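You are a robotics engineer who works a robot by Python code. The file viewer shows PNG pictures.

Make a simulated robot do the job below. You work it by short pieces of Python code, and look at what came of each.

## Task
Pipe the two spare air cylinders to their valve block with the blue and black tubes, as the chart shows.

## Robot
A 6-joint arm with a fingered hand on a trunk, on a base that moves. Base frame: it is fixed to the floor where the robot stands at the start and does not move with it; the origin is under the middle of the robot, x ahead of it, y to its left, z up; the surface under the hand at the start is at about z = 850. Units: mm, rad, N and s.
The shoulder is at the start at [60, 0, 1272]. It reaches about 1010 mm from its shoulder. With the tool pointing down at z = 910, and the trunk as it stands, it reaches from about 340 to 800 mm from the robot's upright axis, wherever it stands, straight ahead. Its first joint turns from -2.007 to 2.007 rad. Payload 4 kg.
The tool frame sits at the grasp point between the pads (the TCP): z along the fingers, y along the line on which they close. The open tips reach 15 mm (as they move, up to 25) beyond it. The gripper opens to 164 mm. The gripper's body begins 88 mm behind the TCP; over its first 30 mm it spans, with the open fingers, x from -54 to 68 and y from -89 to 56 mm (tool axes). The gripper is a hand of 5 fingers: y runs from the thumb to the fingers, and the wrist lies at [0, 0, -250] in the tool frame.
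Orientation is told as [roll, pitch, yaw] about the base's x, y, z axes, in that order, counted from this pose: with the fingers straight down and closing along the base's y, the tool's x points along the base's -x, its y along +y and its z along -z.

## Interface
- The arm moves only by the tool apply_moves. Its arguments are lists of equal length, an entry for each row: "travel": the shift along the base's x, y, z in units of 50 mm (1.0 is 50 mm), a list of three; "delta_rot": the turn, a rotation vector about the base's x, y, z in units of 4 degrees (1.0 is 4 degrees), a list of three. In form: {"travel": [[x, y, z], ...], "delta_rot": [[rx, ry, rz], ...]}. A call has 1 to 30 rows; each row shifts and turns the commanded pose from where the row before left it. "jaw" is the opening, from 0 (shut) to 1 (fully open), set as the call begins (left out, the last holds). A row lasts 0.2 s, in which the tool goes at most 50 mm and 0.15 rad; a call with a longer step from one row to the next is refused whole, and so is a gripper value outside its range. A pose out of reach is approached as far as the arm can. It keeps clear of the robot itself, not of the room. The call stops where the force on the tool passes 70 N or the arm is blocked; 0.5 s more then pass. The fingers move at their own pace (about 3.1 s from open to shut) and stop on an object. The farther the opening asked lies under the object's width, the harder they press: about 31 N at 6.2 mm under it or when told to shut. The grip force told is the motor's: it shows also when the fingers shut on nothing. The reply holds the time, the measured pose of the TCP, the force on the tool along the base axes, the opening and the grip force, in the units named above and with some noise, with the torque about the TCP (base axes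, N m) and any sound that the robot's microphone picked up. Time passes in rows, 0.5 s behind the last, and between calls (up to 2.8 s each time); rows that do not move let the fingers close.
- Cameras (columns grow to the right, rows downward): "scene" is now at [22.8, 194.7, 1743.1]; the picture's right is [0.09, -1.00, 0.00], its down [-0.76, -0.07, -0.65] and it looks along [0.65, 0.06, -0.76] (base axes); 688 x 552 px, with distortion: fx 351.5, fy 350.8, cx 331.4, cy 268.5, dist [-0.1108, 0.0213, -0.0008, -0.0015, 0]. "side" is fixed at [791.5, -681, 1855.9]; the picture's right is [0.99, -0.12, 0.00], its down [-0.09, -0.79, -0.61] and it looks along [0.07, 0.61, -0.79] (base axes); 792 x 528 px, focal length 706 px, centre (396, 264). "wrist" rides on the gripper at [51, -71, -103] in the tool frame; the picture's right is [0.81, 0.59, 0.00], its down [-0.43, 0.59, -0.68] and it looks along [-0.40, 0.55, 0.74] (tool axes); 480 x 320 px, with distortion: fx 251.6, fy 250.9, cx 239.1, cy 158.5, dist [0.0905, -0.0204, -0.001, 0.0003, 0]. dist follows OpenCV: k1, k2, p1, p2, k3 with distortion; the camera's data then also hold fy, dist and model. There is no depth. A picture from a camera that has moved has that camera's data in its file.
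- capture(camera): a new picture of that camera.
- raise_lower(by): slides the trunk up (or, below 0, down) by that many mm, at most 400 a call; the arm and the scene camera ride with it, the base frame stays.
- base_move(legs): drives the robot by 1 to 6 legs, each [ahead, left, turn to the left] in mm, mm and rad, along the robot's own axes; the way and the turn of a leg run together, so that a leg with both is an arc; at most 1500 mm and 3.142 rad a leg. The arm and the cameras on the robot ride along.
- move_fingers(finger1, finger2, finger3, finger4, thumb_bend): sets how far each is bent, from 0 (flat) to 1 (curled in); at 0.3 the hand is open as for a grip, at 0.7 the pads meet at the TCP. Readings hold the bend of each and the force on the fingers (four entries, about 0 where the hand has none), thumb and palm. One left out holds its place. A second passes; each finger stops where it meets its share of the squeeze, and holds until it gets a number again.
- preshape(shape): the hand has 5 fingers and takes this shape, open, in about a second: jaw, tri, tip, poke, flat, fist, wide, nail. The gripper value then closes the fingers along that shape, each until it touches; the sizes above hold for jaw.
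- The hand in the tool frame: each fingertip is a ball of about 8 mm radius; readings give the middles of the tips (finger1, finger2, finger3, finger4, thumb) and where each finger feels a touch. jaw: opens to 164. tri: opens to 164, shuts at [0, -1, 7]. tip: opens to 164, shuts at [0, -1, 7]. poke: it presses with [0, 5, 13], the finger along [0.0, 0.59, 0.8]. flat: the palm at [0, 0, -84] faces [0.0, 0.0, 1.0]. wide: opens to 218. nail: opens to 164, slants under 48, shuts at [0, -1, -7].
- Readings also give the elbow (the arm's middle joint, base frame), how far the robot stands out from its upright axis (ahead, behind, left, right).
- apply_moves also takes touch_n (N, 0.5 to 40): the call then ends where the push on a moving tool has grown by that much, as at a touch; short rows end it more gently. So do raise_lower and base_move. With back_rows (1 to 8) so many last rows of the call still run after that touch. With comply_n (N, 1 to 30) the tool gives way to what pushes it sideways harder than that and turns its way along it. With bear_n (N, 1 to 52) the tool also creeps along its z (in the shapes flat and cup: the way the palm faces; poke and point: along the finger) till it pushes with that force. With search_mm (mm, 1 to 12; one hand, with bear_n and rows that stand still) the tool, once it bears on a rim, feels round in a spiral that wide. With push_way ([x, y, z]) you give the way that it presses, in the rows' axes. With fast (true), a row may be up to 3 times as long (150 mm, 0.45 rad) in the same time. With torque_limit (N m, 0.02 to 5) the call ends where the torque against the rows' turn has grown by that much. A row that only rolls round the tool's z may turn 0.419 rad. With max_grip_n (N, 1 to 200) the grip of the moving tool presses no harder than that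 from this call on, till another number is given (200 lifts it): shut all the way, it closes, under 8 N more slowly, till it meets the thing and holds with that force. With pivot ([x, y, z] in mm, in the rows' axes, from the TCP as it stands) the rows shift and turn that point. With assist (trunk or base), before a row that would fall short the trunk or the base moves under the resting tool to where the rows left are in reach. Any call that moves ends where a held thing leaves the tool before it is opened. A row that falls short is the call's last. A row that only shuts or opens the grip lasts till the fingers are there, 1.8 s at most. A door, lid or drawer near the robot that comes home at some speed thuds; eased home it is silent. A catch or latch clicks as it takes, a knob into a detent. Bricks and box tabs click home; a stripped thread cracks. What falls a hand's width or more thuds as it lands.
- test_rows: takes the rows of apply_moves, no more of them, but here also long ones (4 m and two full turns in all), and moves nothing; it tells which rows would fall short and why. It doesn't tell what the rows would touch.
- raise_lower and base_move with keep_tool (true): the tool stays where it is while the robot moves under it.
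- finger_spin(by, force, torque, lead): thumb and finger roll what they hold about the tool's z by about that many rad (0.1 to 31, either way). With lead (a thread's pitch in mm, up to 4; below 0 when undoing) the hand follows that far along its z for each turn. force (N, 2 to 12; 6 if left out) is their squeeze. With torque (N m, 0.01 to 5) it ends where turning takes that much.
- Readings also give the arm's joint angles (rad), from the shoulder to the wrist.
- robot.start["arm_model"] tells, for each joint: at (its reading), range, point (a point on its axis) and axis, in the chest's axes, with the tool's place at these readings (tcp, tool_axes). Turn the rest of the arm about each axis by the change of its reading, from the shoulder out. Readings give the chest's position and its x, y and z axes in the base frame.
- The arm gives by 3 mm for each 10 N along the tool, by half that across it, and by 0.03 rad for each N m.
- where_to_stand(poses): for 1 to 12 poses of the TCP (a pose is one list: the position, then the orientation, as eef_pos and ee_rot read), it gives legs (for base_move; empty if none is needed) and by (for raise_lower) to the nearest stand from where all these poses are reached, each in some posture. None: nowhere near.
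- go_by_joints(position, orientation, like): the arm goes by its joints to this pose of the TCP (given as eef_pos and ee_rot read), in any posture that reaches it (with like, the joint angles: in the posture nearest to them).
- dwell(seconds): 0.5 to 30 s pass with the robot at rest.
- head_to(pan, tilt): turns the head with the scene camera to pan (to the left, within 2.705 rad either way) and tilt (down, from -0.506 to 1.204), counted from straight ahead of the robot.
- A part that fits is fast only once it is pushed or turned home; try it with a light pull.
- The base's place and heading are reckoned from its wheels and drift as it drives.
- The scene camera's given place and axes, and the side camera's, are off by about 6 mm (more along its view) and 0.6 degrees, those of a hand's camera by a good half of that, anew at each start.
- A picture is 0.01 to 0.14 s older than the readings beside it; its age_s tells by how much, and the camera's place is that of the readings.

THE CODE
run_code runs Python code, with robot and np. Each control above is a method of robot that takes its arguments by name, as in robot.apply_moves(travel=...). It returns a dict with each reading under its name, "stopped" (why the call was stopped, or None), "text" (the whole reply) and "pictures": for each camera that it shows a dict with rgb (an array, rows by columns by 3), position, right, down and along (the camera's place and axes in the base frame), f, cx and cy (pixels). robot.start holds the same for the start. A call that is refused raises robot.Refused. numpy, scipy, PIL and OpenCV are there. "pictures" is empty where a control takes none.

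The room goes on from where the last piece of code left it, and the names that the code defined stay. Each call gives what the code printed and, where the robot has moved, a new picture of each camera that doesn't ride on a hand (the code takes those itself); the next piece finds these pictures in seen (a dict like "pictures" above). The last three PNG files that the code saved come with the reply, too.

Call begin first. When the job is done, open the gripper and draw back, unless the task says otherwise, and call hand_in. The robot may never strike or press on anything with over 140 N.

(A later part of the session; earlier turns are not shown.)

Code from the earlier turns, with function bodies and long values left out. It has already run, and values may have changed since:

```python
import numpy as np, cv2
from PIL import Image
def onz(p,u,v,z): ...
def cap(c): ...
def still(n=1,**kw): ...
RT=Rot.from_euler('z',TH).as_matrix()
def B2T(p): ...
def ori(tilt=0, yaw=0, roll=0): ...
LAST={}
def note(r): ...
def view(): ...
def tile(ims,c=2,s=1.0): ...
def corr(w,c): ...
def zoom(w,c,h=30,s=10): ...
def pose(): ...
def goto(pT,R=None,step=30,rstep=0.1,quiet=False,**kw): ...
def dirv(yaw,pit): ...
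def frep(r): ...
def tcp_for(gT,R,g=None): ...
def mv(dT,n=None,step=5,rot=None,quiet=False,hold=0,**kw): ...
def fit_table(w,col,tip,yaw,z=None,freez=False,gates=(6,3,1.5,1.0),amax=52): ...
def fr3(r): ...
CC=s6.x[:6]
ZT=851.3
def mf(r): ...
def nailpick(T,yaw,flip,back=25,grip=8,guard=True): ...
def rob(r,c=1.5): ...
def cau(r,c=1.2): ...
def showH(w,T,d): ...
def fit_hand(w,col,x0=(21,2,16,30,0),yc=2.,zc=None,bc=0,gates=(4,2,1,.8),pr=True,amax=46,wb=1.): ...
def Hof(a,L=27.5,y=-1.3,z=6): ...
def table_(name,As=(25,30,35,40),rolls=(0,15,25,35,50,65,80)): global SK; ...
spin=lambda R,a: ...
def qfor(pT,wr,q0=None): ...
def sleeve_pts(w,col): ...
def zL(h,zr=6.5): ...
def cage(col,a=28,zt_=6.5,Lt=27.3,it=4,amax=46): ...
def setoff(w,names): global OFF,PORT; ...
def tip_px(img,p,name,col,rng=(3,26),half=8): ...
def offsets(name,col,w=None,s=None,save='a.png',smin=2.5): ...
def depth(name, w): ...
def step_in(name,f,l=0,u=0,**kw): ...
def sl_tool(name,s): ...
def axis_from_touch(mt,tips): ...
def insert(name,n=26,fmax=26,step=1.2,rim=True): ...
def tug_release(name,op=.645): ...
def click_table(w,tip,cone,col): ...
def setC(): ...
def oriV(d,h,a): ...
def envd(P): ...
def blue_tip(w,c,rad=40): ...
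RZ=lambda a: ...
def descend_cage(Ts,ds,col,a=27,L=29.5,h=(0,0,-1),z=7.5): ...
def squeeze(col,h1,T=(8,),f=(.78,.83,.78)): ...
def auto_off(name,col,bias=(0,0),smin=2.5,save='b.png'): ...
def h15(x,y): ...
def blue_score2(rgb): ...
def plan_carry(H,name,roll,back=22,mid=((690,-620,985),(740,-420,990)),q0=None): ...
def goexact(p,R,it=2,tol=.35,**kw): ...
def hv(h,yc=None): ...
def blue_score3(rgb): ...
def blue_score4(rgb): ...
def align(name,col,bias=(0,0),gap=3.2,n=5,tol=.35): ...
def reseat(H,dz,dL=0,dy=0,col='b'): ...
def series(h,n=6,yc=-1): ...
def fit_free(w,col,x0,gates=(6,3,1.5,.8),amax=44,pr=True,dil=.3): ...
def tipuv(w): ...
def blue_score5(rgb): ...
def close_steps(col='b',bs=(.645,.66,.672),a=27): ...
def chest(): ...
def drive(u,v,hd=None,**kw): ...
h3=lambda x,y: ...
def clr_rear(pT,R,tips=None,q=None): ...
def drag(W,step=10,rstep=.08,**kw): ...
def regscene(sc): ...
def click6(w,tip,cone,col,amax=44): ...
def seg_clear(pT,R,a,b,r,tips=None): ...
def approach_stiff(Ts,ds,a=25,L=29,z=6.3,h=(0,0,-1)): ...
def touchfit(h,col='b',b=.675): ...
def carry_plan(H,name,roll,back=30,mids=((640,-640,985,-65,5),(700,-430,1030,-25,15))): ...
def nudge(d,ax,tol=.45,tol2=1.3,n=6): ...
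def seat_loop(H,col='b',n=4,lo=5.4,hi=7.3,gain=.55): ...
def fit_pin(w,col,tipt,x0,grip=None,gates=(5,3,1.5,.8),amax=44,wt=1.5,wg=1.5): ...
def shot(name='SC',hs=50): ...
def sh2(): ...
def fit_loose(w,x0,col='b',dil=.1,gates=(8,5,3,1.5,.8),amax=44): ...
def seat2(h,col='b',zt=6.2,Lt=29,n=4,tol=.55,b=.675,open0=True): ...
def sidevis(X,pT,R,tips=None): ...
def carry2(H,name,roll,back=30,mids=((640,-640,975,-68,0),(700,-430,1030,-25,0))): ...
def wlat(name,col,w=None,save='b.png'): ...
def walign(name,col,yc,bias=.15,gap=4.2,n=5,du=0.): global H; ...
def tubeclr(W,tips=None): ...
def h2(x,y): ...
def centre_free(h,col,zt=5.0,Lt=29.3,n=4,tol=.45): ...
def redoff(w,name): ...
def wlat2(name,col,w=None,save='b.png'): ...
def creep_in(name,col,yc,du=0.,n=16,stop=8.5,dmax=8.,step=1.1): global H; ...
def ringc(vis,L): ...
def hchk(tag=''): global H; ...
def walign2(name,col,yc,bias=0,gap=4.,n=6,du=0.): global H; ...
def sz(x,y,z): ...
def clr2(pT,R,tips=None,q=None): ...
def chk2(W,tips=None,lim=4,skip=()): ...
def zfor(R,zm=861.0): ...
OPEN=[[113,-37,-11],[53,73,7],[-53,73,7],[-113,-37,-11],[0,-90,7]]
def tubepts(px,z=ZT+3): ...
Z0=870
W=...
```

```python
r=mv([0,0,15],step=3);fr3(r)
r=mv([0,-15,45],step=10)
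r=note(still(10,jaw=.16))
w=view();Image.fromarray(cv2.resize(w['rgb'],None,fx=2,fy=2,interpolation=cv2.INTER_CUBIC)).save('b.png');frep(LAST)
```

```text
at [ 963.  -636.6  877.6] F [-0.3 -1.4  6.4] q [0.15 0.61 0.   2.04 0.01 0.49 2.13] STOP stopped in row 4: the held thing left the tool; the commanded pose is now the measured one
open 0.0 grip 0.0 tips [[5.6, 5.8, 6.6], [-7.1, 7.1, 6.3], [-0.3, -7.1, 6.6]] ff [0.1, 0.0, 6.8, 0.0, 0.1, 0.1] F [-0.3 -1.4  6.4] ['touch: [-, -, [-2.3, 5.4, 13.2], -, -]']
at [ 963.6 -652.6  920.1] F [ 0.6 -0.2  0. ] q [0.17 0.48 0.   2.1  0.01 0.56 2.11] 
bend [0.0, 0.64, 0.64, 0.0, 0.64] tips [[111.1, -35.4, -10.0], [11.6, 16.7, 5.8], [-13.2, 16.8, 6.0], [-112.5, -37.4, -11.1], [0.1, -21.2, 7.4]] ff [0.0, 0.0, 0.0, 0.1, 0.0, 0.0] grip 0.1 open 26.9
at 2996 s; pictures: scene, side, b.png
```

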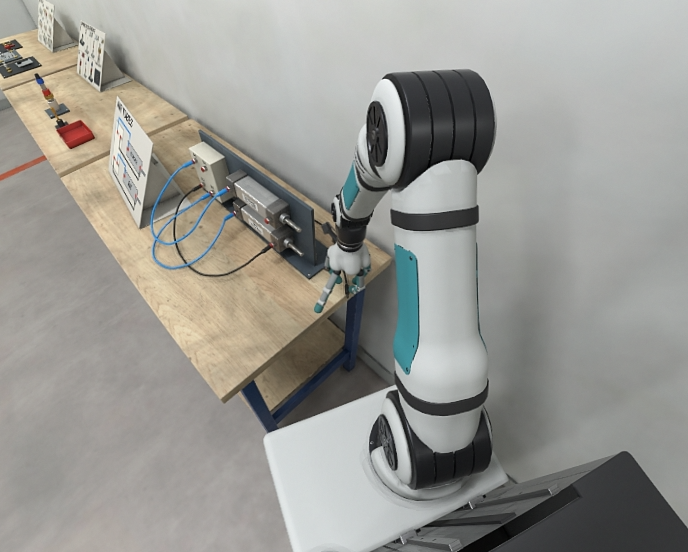

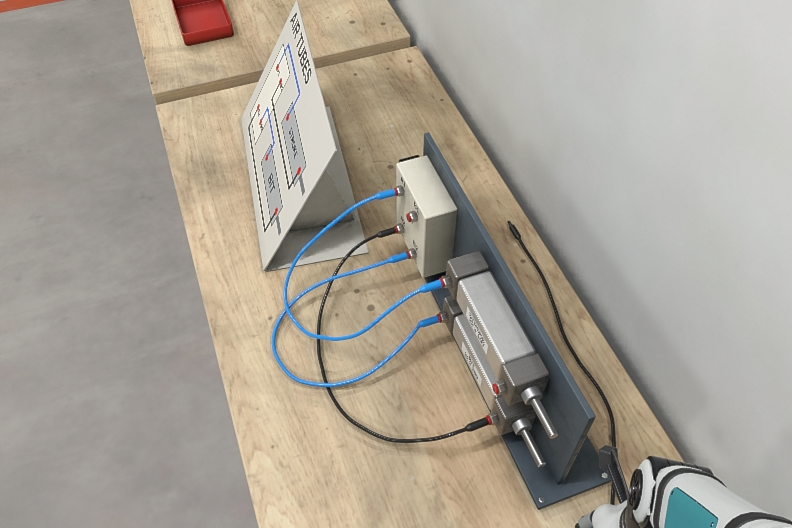

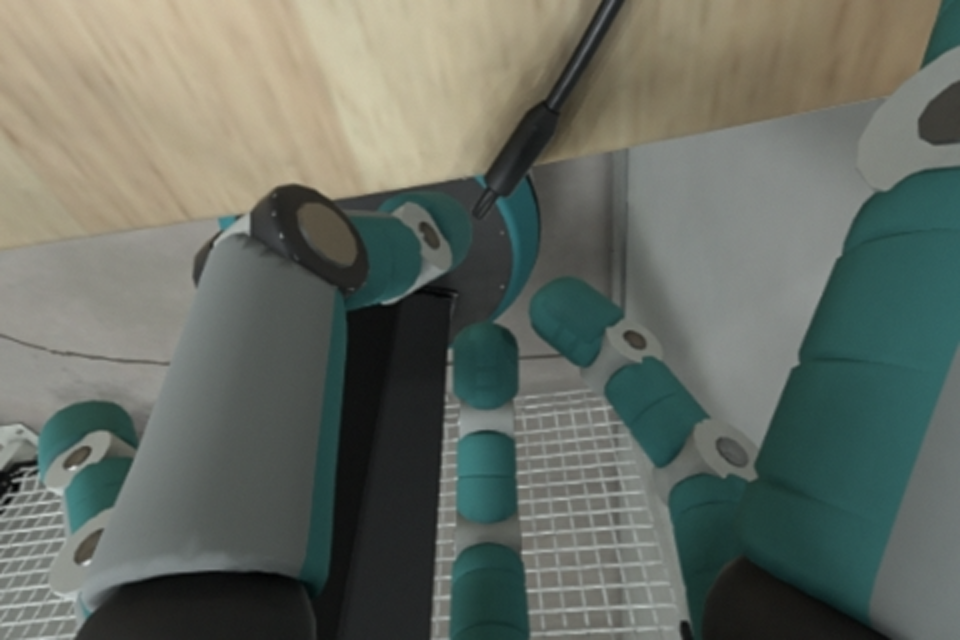

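```python
T,yw=click6(w,(478,215),(552,106),'k');TK,YK=T.copy(),yw
p=corr(w,CC);e=[B2T(onz(p,*h2(*x),ZT)) for x in [(0,248),(880,98)]];print(np.round(e,1))
print([B2T(onz(p,*h2(*x),ZT+3)).round(1) for x in [(556,100),(585,55),(613,0)]])
r=mv([0,-20,15],step=10,quiet=True)
print(clr2(*pose(),tips=OPEN))
r=note(robot.preshape(shape='nail'));r=note(robot.dwell(seconds=3))
r=note(still(14,jaw=.16));r=note(robot.dwell(seconds=3));frep(r)
R=ori(0,yw);g=T-dirv(yw,0)*27;print(g)
chk2([(np.array([g[0],g[1],900]),R),(np.array([g[0],g[1],853]),R)],skip=('table',))
```

```text
[ 959.6 -661.5  857.3] -127.7 44.8
sleeve tip [ 958.3 -663.2  857.3] yaw -127.5 n 84 rms 0.20
[[ 776.6 -660.4  851.3]
 [1088.4 -640.5  851.3]]
[array([ 988.6, -625.5,  854.3]), array([ 997.1, -613.9,  854.3]), array([1004.2, -601.3,  854.3])]
{'table': 69, 'foot': 78, 'plate': 46, 'cyl': 47, 'wall': 122}
bend [0.0, 0.7, 0.7, 0.0, 0.58] tips [[111.1, -35.4, -10.0], [11.5, 16.5, -7.4], [-12.5, 17.6, -7.0], [-112.0, -36.1, -10.4], [0.2, -20.9, -6.5]] ff [0.0, 0.0, 0.1, 0.0, 0.0, 0.1] grip 0.0 open 25.1
[ 974.78 -641.73  857.3 ]
way {'table': 0, 'foot': -8, 'plate': 17, 'cyl': 17, 'wall': 130} ikerr 0.0 margin 0.44 min|q5| 0.45 [ 0.17  0.67  0.    2.01 -0.    0.45  1.71]
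at 3010 s; pictures: scene, side, a.png
```

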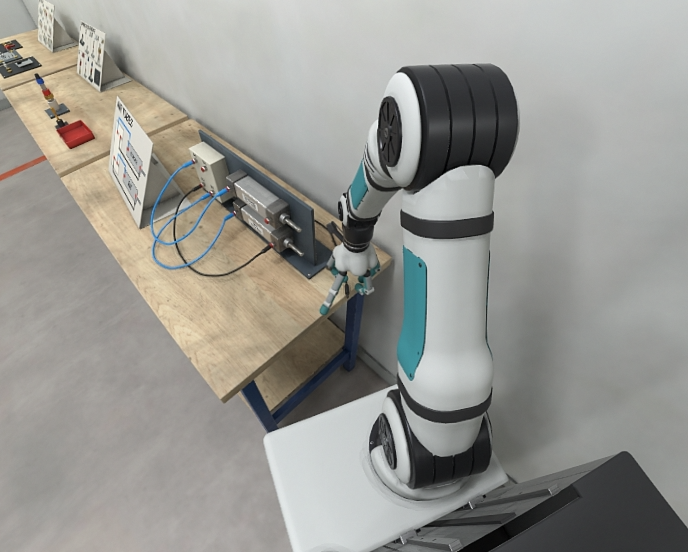

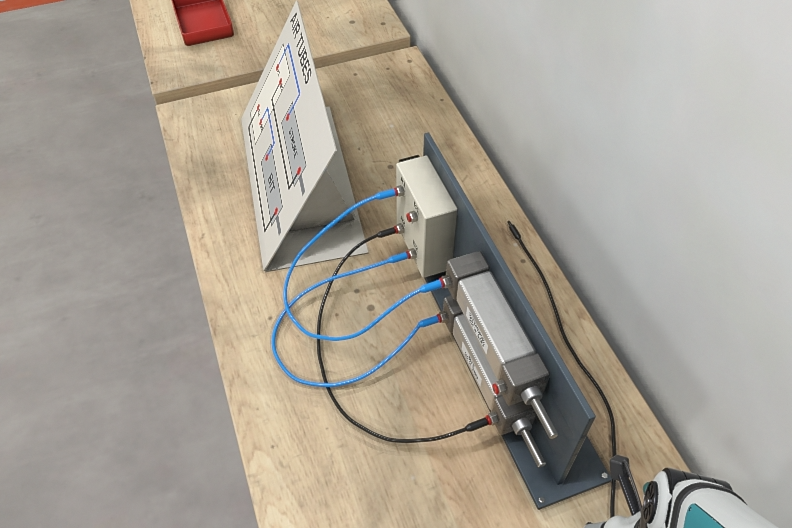

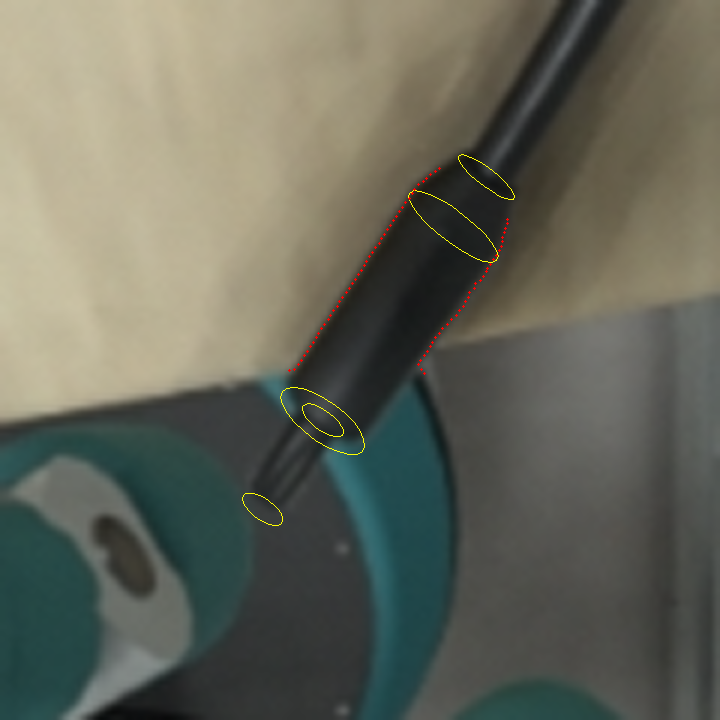

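```python
for tl,yy in [(0,-145),(-5,-138),(-8,-138),(-6,-142),(-4,-145)]:
    R=ori(tl,yy);print(tl,yy,[ (np.array([g[0],g[1],853])+RT.T@R@np.array(t)).round(0) for t in LAST['fingertips']])
    chk2([(np.array([g[0],g[1],900]),R),(np.array([g[0],g[1],853]),R)],skip=('table',))
```

```text
0 -145 [array([1045., -549.,  863.]), array([ 994., -649.,  860.]), array([ 975., -663.,  860.]), array([ 862., -676.,  863.]), array([ 963., -624.,  860.])]
way {'table': 0, 'foot': 10, 'plate': 14, 'cyl': 15, 'wall': 119} ikerr 0.0 margin 0.44 min|q5| 0.45 [ 0.17  0.67  0.    2.01 -0.    0.45  2.01]
-5 -138 [array([1033., -542.,  873.]), array([ 994., -647.,  861.]), array([ 977., -664.,  859.]), array([ 867., -690.,  854.]), array([ 961., -626.,  859.])]
way {'table': -6, 'foot': 6, 'plate': 20, 'cyl': 21, 'wall': 127} ikerr 0.0 margin 0.42 min|q5| 0.33 [ 0.16  0.65  0.    2.08 -0.09  0.33  1.99]
-8 -138 [array([1032., -543.,  878.]), array([ 994., -647.,  862.]), array([ 977., -664.,  858.]), array([ 867., -690.,  848.]), array([ 960., -627.,  859.])]
way {'table': -12, 'foot': 11, 'plate': 25, 'cyl': 25, 'wall': 127} ikerr 0.0 margin 0.41 min|q5| 0.26 [ 0.15  0.63  0.    2.12 -0.18  0.26  2.09]
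-6 -142 [array([1039., -546.,  875.]), array([ 993., -648.,  862.]), array([ 975., -664.,  859.]), array([ 864., -683.,  852.]), array([ 962., -626.,  859.])]
way {'table': -8, 'foot': 10, 'plate': 21, 'cyl': 22, 'wall': 125} ikerr 0.0 margin 0.42 min|q5| 0.32 [ 0.15  0.64  0.    2.09 -0.14  0.32  2.11]
-4 -145 [array([1045., -550.,  871.]), array([ 993., -649.,  861.]), array([ 974., -664.,  859.]), array([ 862., -677.,  856.]), array([ 963., -625.,  859.])]
way {'table': -4, 'foot': 12, 'plate': 18, 'cyl': 19, 'wall': 120} ikerr 0.0 margin 0.43 min|q5| 0.36 [ 0.16  0.65  0.    2.06 -0.09  0.36  2.11]
at 3010 s; pictures: none, as the robot has not moved
```

```python
R=ori(0,-143);g=TK-dirv(YK,0)*26
c=tcp_for([g[0],g[1],0],R,np.array([0,-1.5,0]))
r=goto([c[0],c[1],895],R,step=10,touch_n=5)
Tn=g+dirv(-143,0)*25
r=nailpick(Tn,-143,False,back=25)
w=view();Image.fromarray(cv2.resize(w['rgb'],None,fx=2,fy=2,interpolation=cv2.INTER_CUBIC)).save('b.png')
```

```text
at [ 974.3 -644.   895.4] F [0.8 0.4 0.5] err [-0.7 -0.3  0.4] rot 0.34deg q [ 0.18  0.57  0.    2.05 -0.01  0.53  1.98] 
at [ 974.8 -644.1  850.4] F [0.5 0.2 0.2] q [0.18 0.67 0.   2.03 0.01 0.44 1.96] STOP stopped in row 15: the force on the tool changed by as much as was asked; the commanded pose now lies on the row's line, as far along as the tool got
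open 10.8 grip 5.2 tips [[7.0, 10.7, -8.1], [-7.9, 11.5, -6.7], [-0.2, -12.7, -7.3]] ff [0.0, 1.9, 3.7, 0.0, 4.7, 0.0] F [-0.3  0.5  3.2] ['touch: [-, [5.0, 5.5, -6.7], [-6.5, 6.3, -6.7], -, [0.8, -7.3, -5.7]]']
at [ 974.9 -644.2  864.7] F [ 0.2 -0.  -1.1] q [0.18 0.64 0.   2.04 0.01 0.46 1.96] 
open 11.4 grip 7.8 tips [[7.0, 10.7, -8.1], [-7.7, 12.5, -8.2], [-0.2, -12.7, -7.3]] ff [0.0, 3.1, 4.6, 0.0, 6.3, 0.0] F [ 0.2 -0.  -1.1] ['touch: [-, [4.6, 5.3, -8.3], [-6.2, 7.4, -6.4], -, [0.2, -6.2, -6.7]]']
at 3022 s; pictures: scene, side, b.png
```

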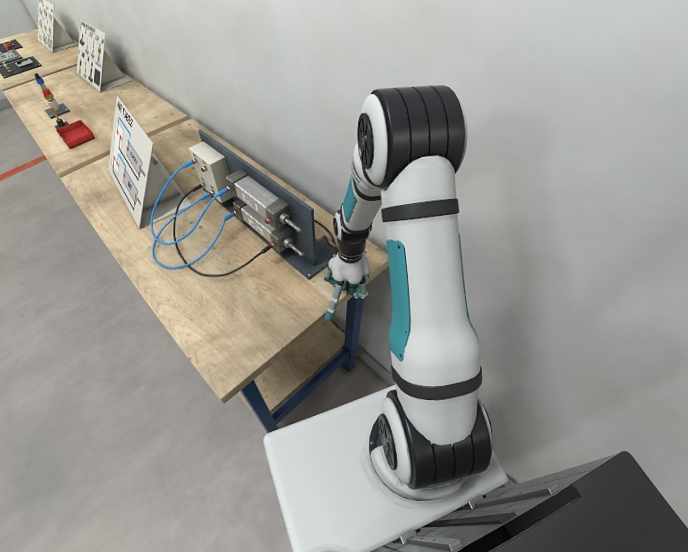

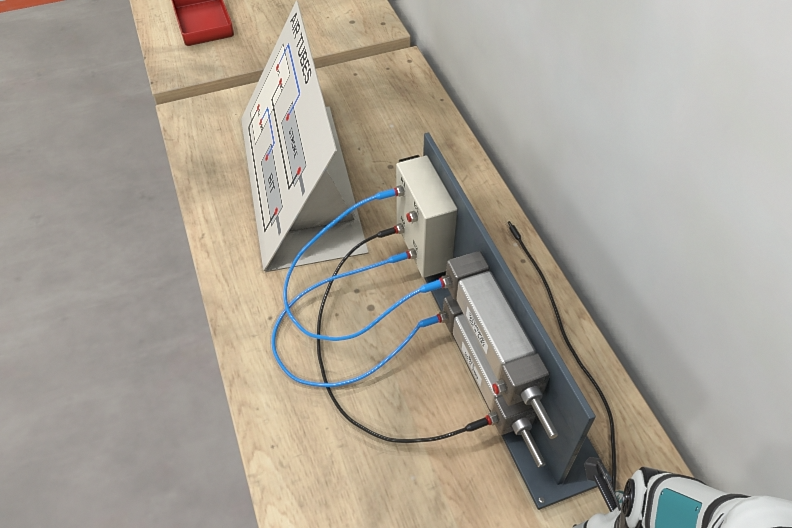

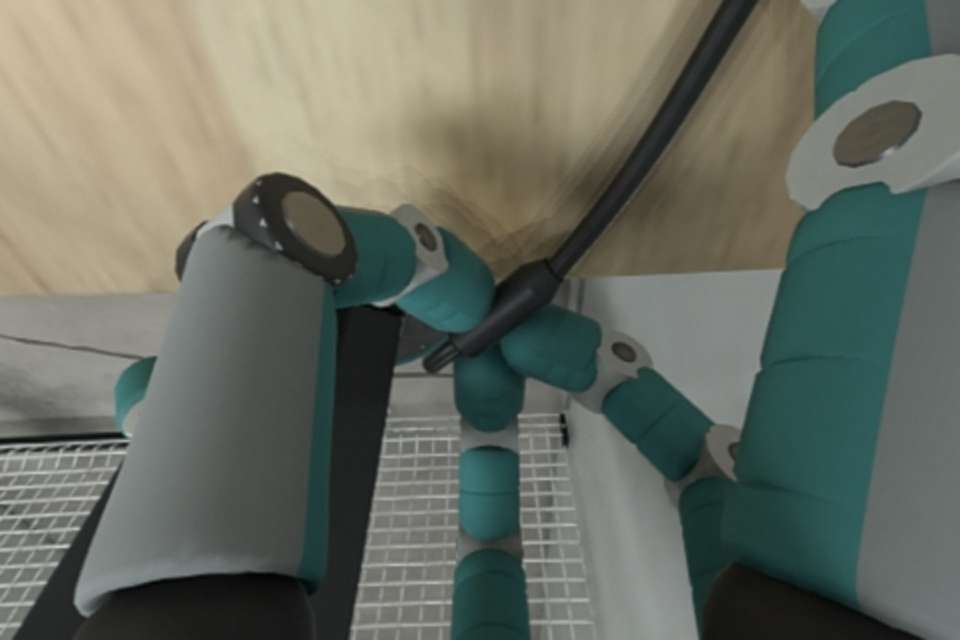

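```python
Z0=864
W=[(np.array([940,-642,Z0]),ori(0,-147)),(np.array([890,-634,Z0]),ori(0,-155)),(np.array([840,-622,Z0]),ori(0,-162)),(np.array([790,-615,Z0]),ori(0,-166))]
chk2(W)
r=drag(W,step=8,rstep=.05)
ims=[cap('wrist')]
if not r['stopped']:
    r=goto([790,-615,Z0],ori(0,-135),rstep=.05);ims.append(cap('wrist'))
    r=goto([790,-615,Z0],ori(0,-160),rstep=.05);fr3(r)
tile(ims,2,1.5).save('b.png')
```

```text
way {'table': 1, 'foot': 16, 'plate': 14, 'cyl': -3, 'wall': 142} ikerr 0.0 margin 0.21 min|q5| 0.42 [-0.24  0.6   0.    2.12 -0.    0.42  2.79]
at [ 940.3 -642.1  866. ] F [ 1.  -0.2  1.2] err [ 0.3 -0.1  2. ] rot 0.20deg q [ 0.11  0.62  0.    2.08 -0.    0.45  2.12] 
   ff [0.0, 3.2, 4.7, 0.1, 6.5, 0.0]
at [ 890.6 -633.6  863.4] F [ 2.1 -0.9  2.4] err [ 0.6  0.4 -0.6] rot 0.18deg q [-0.    0.6   0.    2.12 -0.01  0.42  2.37] 
   ff [0.0, 4.5, 4.4, 0.1, 6.7, 0.1]
at [ 839.3 -622.   864.2] F [ 1.8 -0.7  2.4] err [-0.7  0.   0.2] rot 0.22deg q [-0.12  0.6   0.    2.12 -0.    0.42  2.61] 
   ff [0.0, 4.6, 4.4, 0.1, 6.6, 0.0]
at [ 789.6 -613.6  863.6] F [1.2 0.5 4. ] err [-0.4  1.4 -0.4] rot 0.57deg q [-0.24  0.6   0.    2.13  0.01  0.4   2.78] 
   ff [0.1, 4.8, 4.7, 0.0, 6.8, 0.0]
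at [ 791.  -617.4  864.4] F [ 1.5 -2.2  2.5] err [ 1.  -2.4  0.4] rot 0.76deg q [-0.24  0.59  0.    2.13 -0.01  0.42  2.27] 
at [ 788.7 -615.1  861.8] F [-0.3 -0.5  0.6] err [-1.3 -0.1 -2.2] rot 1.21deg q [-0.24  0.6   0.    2.12  0.01  0.42  2.65] 
open 10.6 grip 5.8 tips [[7.0, 10.7, -8.1], [-7.3, 11.4, -8.0], [0.2, -12.7, -7.6]] ff [0.5, 3.1, 3.9, 0.1, 5.3, 0.1] F [-0.3 -0.5  0.6] ['touch: [[92.0, -29.4, 11.1], [5.1, 5.3, -4.0], [-5.9, 6.9, -5.1], -, [0.9, -6.4, -3.7]]']
at 3040 s; pictures: scene, side, a.png, b.png
```

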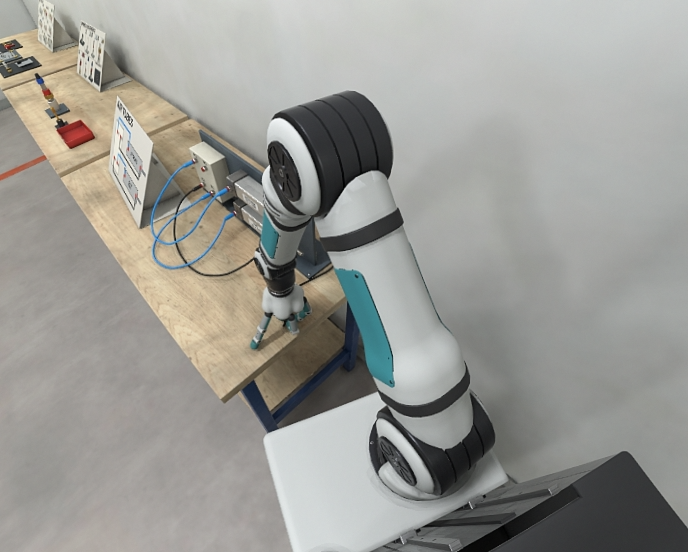

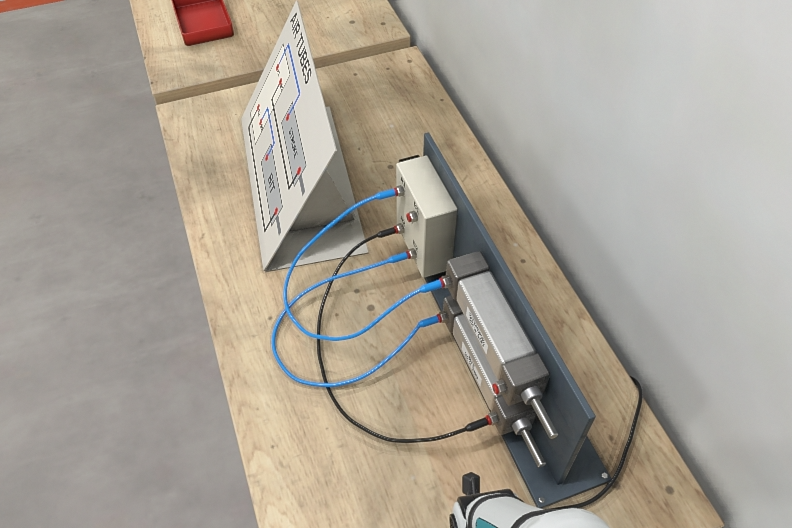

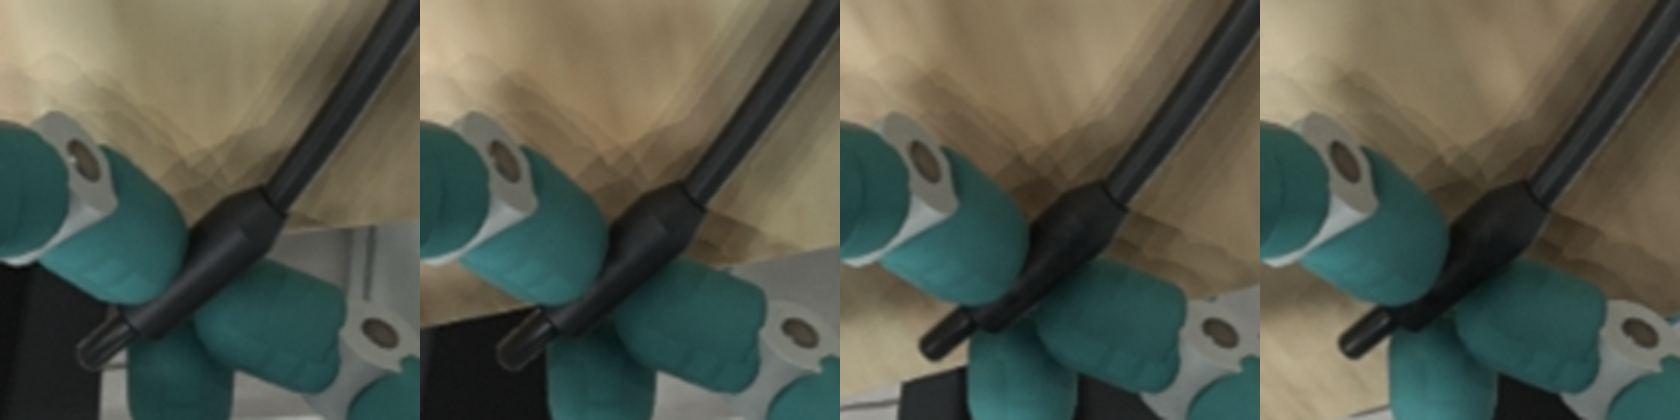

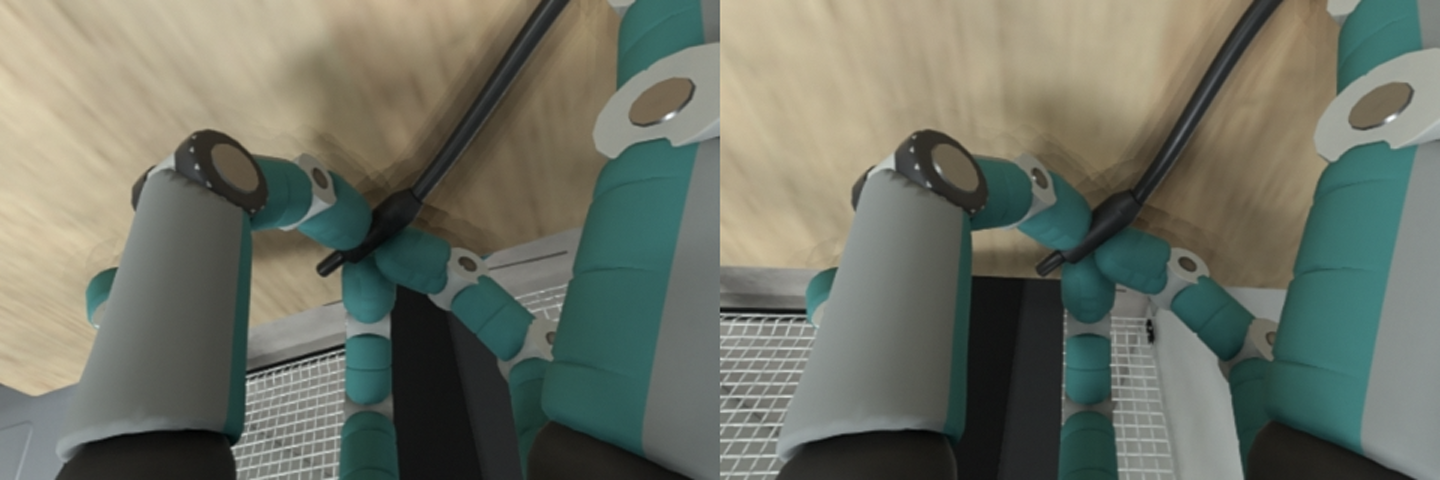

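```python
w=view();sc=cap('scene');sd=cap('side');fr3(LAST);frep(LAST);print(mf(robot.dwell(seconds=1.5)))
Image.fromarray(cv2.resize(w['rgb'],None,fx=2,fy=2,interpolation=cv2.INTER_CUBIC)).save('a.png')
Image.fromarray(zoom(sc,(290,305),55,9)).save('b.png')
Image.fromarray(zoom(sd,(590,440),90,5)).save('c.png')
```

```text
open 10.6 grip 6.0 tips [[7.0, 10.7, -8.1], [-7.3, 11.4, -8.0], [0.2, -12.7, -7.6]] ff [0.5, 3.4, 3.4, 0.1, 5.0, 0.0] F [-1.2  0.3  0.8] ['touch: [[90.7, -28.5, 11.0], [4.4, 5.0, -3.0], [-6.4, 6.8, -4.2], -, [2.1, -7.3, -4.3]]']
bend [0.26, 0.73, 0.73, 0.16, 0.62] tips [[90.6, -29.4, 4.1], [7.0, 10.7, -8.1], [-7.3, 11.4, -8.0], [-100.0, -32.7, 0.7], [0.2, -12.7, -7.6]] ff [0.5, 3.4, 3.4, 0.1, 5.0, 0.0] grip 6.0 open 10.6
[-0.2  0.   0.3]
at 3046 s; pictures: scene, side, a.png, b.png, c.png
```

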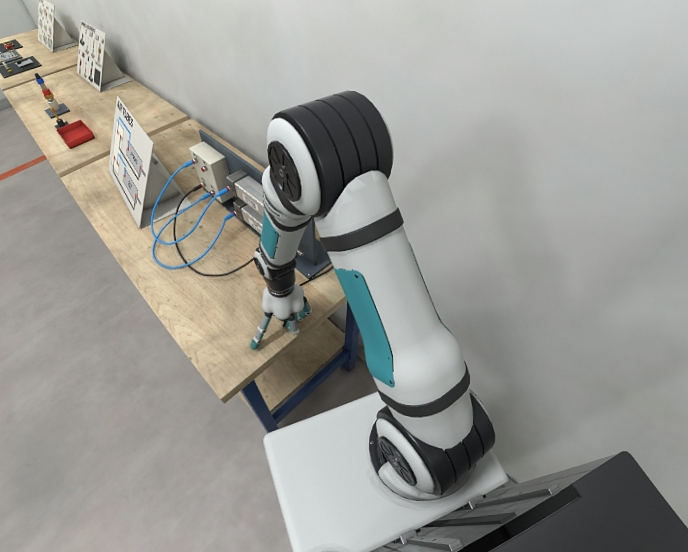

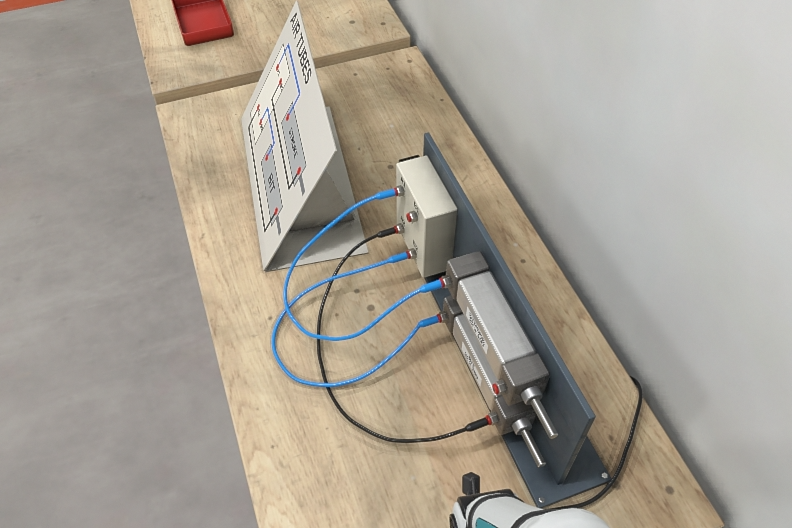

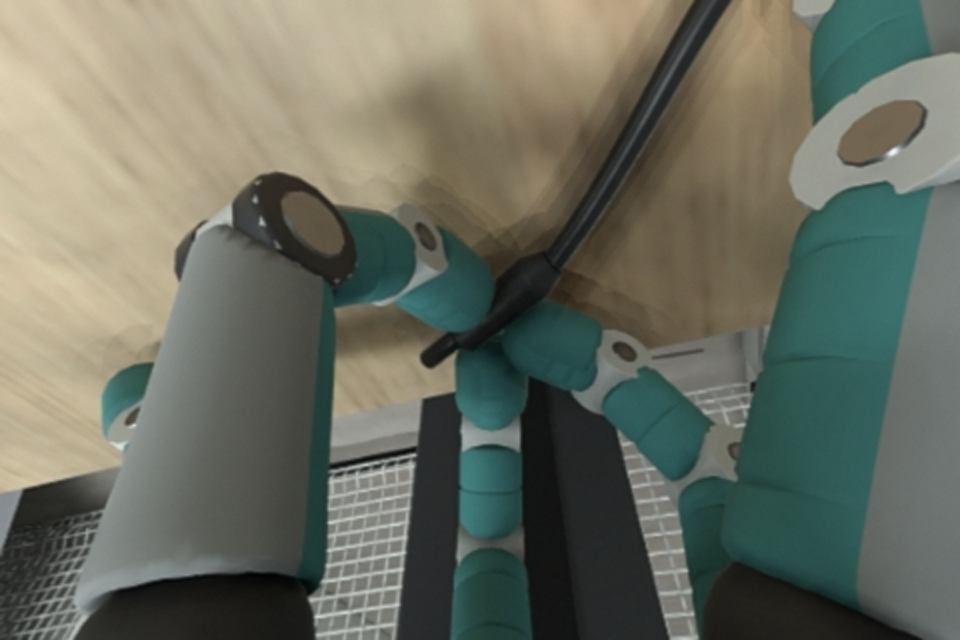

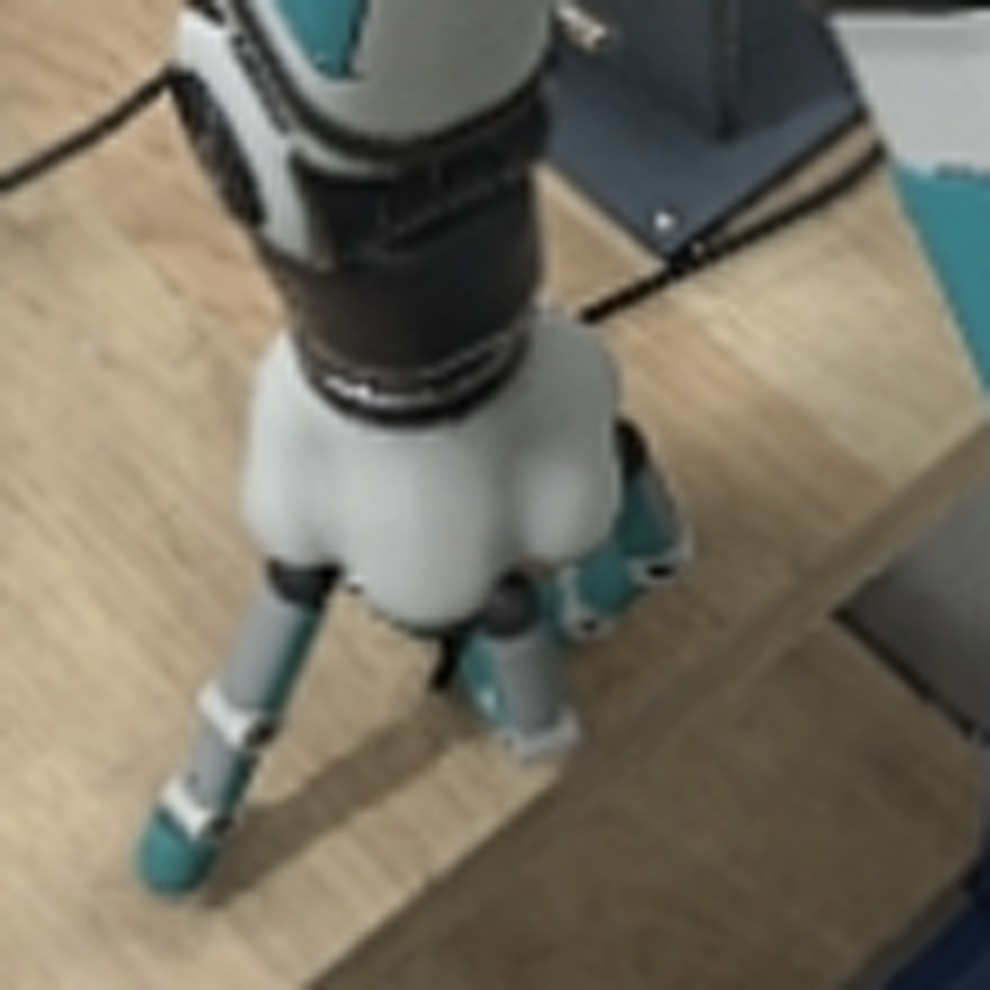

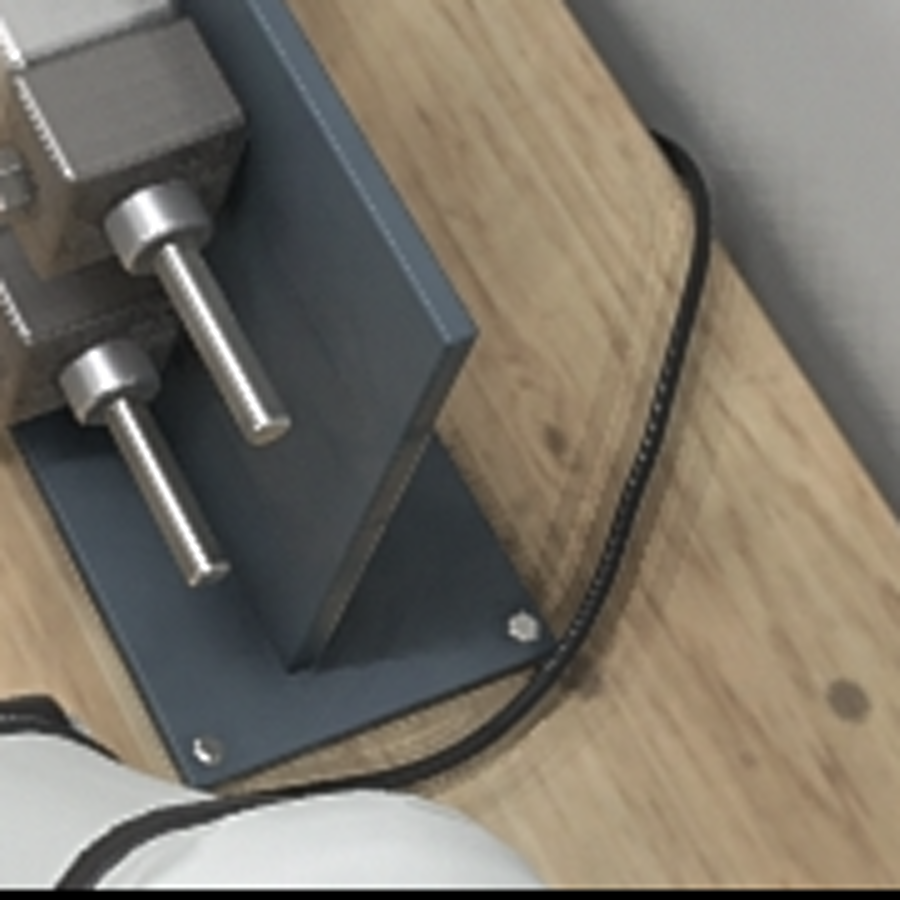

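```python
r=mv([0,0,-4],step=2,quiet=True)
r=note(still(4,jaw=.12));frep(r)
r=note(robot.dwell(seconds=1.5));frep(r)
ims=[zoom(cap('wrist'),(255,135),70,3)]
r=mv([0,0,-12],step=1,touch_n=2);ims.append(zoom(cap('wrist'),(255,135),70,3))
r=note(still(4,bear_n=3))
r=note(still(8,jaw=0,max_grip_n=5,bear_n=3));fr3(r);frep(r);ims.append(zoom(cap('wrist'),(255,135),70,3))
r=mv([0,0,21],step=7,max_grip_n=9);fr3(r);frep(r);ims.append(zoom(cap('wrist'),(255,135),70,3))
tile(ims,4).save('a.png')
```

```text
bend [0.0, 0.71, 0.71, 0.0, 0.6] tips [[113.4, -36.9, -11.7], [9.4, 13.7, -6.7], [-11.2, 14.7, -7.3], [-112.8, -36.4, -11.5], [-0.3, -17.8, -6.9]] ff [0.1, 0.0, 0.0, 0.0, 0.0, 0.0] grip 0.1 open 19.3
bend [0.0, 0.71, 0.71, 0.0, 0.6] tips [[113.4, -36.9, -11.7], [9.4, 13.7, -6.7], [-11.2, 14.7, -7.3], [-113.4, -36.3, -10.3], [-0.3, -17.8, -6.9]] ff [0.1, 0.0, 0.0, 0.1, 0.0, 0.1] grip 0.1 open 19.3
at [ 789.  -613.6  852. ] F [0.  0.6 0. ] q [-0.24  0.63  0.    2.11  0.02  0.4   2.66] STOP stopped in row 10: the force on the tool changed by as much as was asked; the commanded pose now lies on the row's line, as far along as the tool got
open 0.0 grip 5.5 tips [[6.9, 5.7, -3.4], [-5.9, 4.3, -2.9], [-0.7, -5.8, -4.4]] ff [0.4, 0.1, 0.0, 0.0, 0.1, 0.0] F [-0.3 -0.8  3.3] ['touch: [[104.1, -34.6, 3.9], -, -, -, -]']
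bend [0.14, 0.74, 0.74, 0.14, 0.66] tips [[104.2, -34.5, -3.3], [6.9, 5.7, -3.4], [-5.9, 4.3, -2.9], [-104.5, -34.2, -3.2], [-0.7, -5.8, -4.4]] ff [0.4, 0.1, 0.0, 0.0, 0.1, 0.0] grip 5.5 open 0.0
at [ 789.2 -613.6  875.5] F [ 0.7 -0.   0. ] q [-0.23  0.56  0.    2.13  0.01  0.44  2.66] 
open 0.0 grip 8.9 tips [[6.9, 5.7, -3.4], [-5.9, 4.3, -2.9], [-0.3, -4.9, -5.1]] ff [0.1, 0.1, 0.1, 0.1, 0.0, 0.0] F [ 0.7 -0.   0. ] []
bend [0.27, 0.74, 0.74, 0.27, 0.84] tips [[88.9, -29.2, 5.4], [6.9, 5.7, -3.4], [-5.9, 4.3, -2.9], [-88.1, -29.8, 4.2], [-0.3, -4.9, -5.1]] ff [0.1, 0.1, 0.1, 0.1, 0.0, 0.0] grip 8.9 open 0.0
at 3062 s; pictures: scene, side, a.png
```

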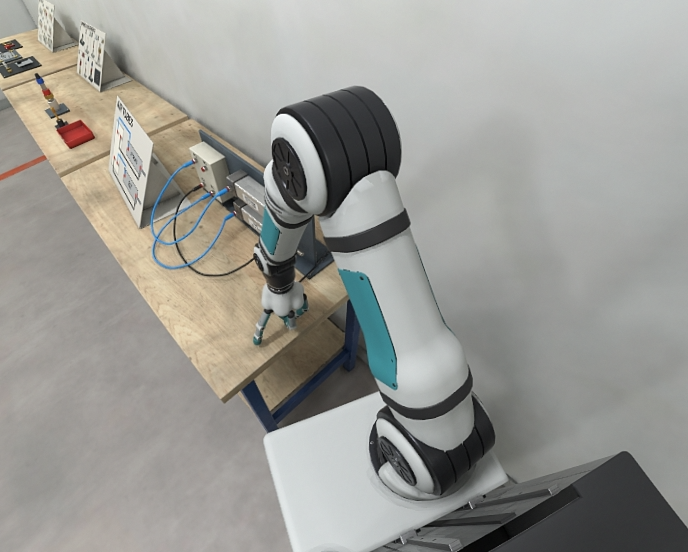

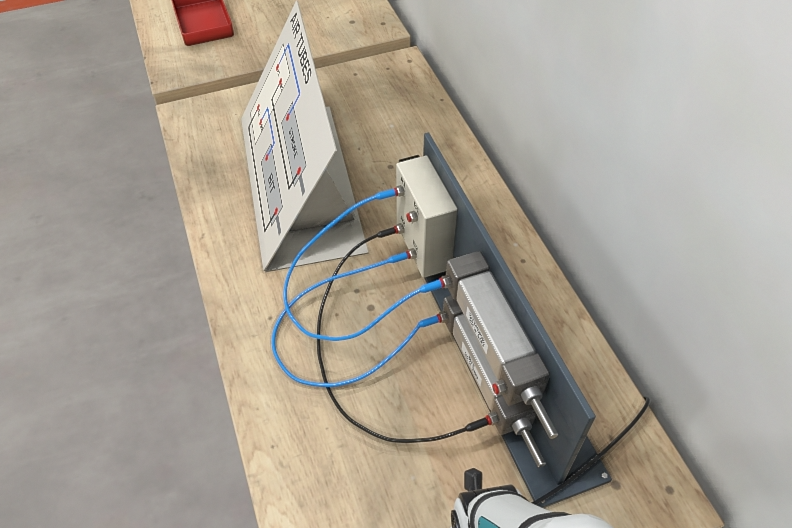

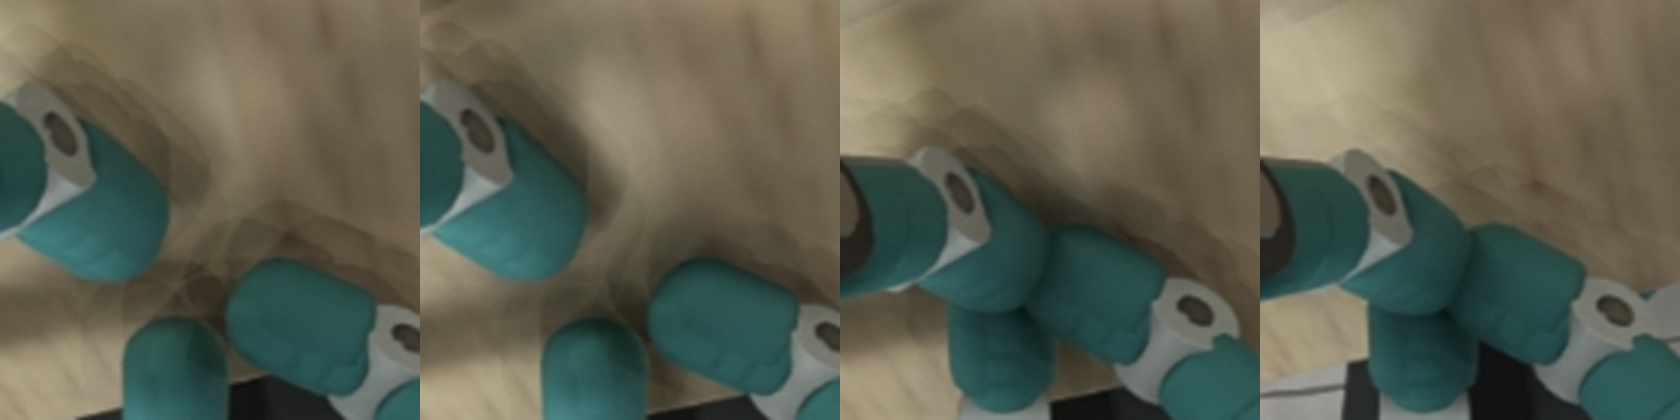

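```python
w=cap('wrist');sc=cap('scene');sd=cap('side')
Image.fromarray(cv2.resize(w['rgb'],None,fx=2,fy=2,interpolation=cv2.INTER_CUBIC)).save('a.png')
Image.fromarray(zoom(sc,(300,290),55,9)).save('b.png')
Image.fromarray(zoom(sd,(575,450),90,5)).save('c.png')
```

```text
at 3065 s; pictures: a.png, b.png, c.png
```

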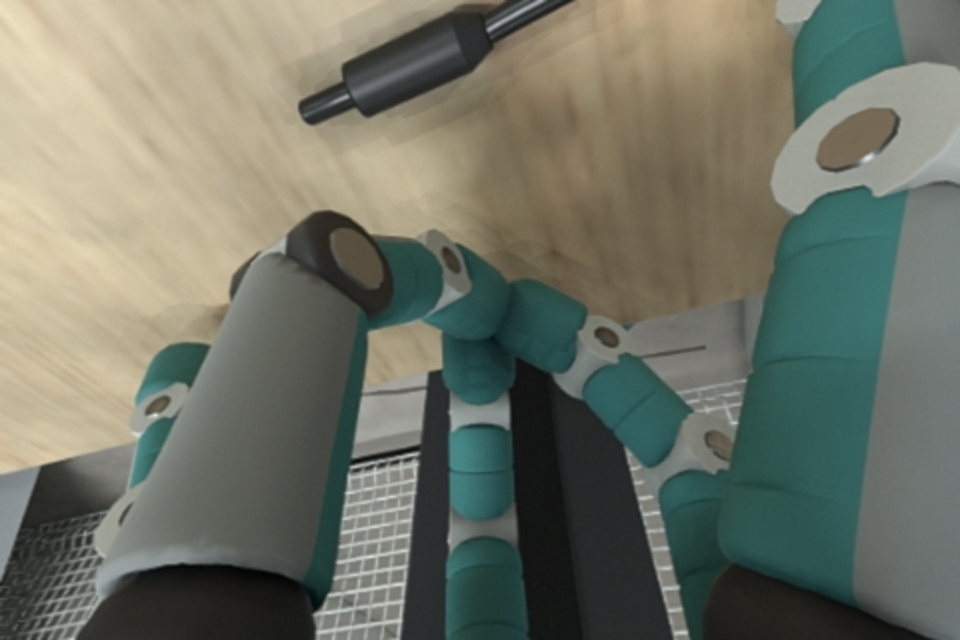

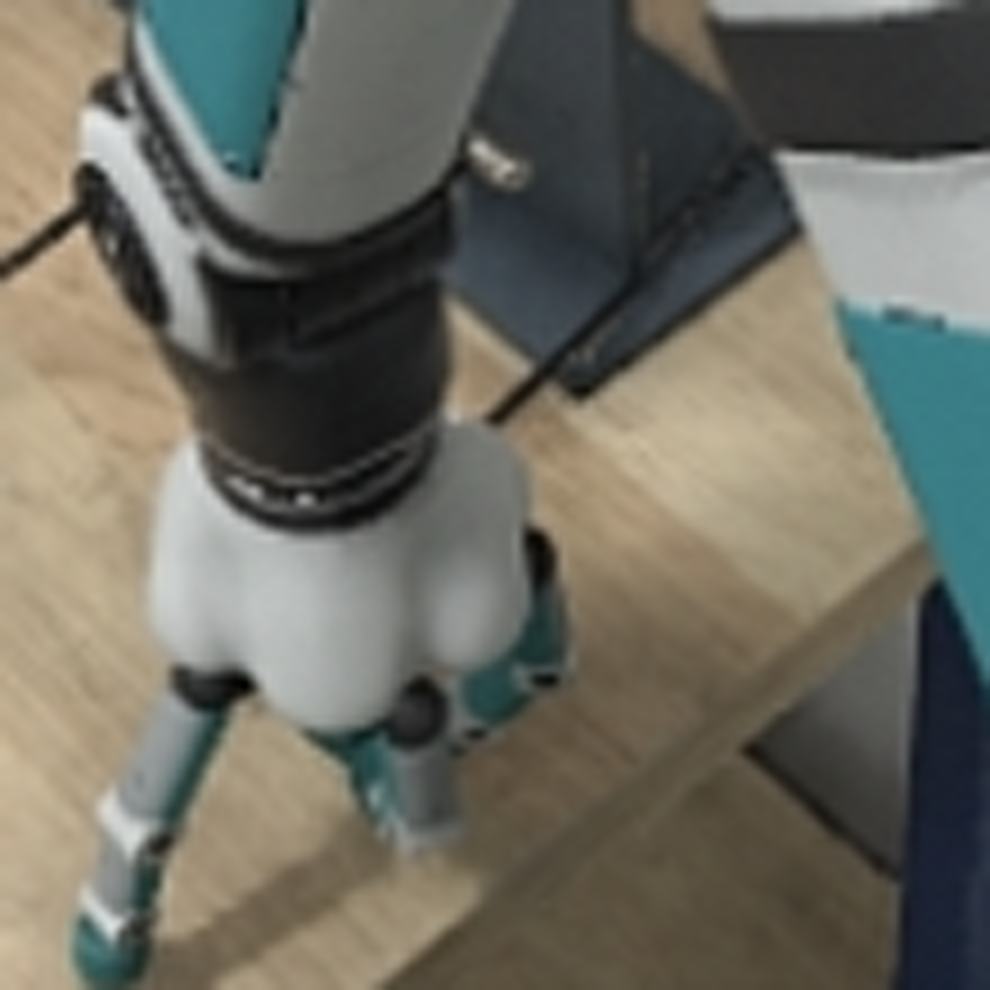

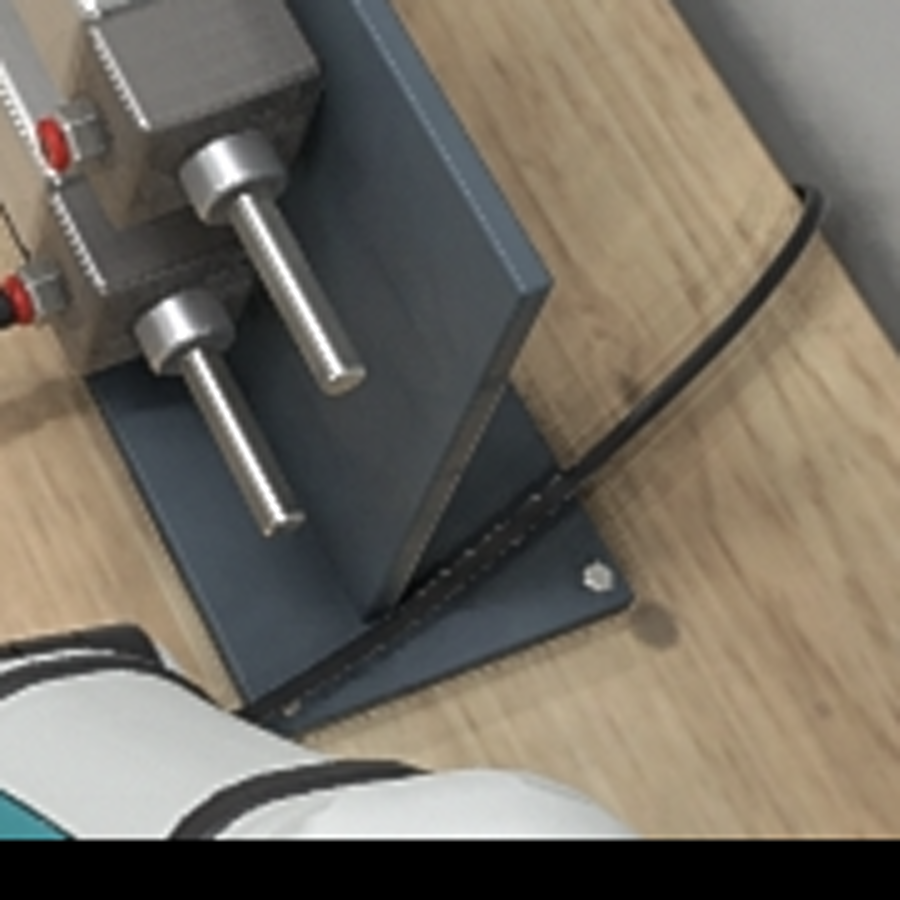

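```python
w=view()
T,yw=click6(w,(303,112),(488,27),'k')
T2,yw2,im=fit_table(w,'k',T,yw,z=ZT+6,freez=True,amax=44,gates=(4,2,1))
Image.fromarray(im).save('b.png')
R=ori(0,yw);g=T-dirv(yw,0)*25;print(g)
NT=[[113,-37,-11],[12,17,-7],[-12,17,-7],[-113,-37,-11],[0,-21,-7]]
chk2([(np.array([790,-613,900]),ori(0,-160)),(np.array([g[0],g[1],900]),R),(np.array([g[0],g[1],853]),R)],tips=NT,skip=('table',))
print([ (np.array([g[0],g[1],851])+RT.T@R@np.array(t)).round(0) for t in NT+[[53,-74,-106]]])
```

```text
[ 759.3 -560.5  857.3] -173.2 45.1
sleeve tip [ 759.3 -561.1  857.3] yaw -173.2 n 261 rms 0.19
sleeve tip [ 757.4 -562.6  851.8] yaw -173.2 n 256 rms 0.11
[ 784.17 -558.09  857.3 ]
way {'table': 0, 'foot': 17, 'plate': 55, 'cyl': -15, 'wall': 269} ikerr 0.0 margin 0.06 min|q5| 0.45 [-0.26  0.71  0.    1.93  0.    0.49  2.94]
[array([ 892., -508.,  862.]), array([ 798., -574.,  858.]), array([ 774., -576.,  858.]), array([ 668., -535.,  862.]), array([ 782., -537.,  858.]), array([ 828., -478.,  957.])]
at 3068 s; pictures: scene, side, a.png, b.png
```

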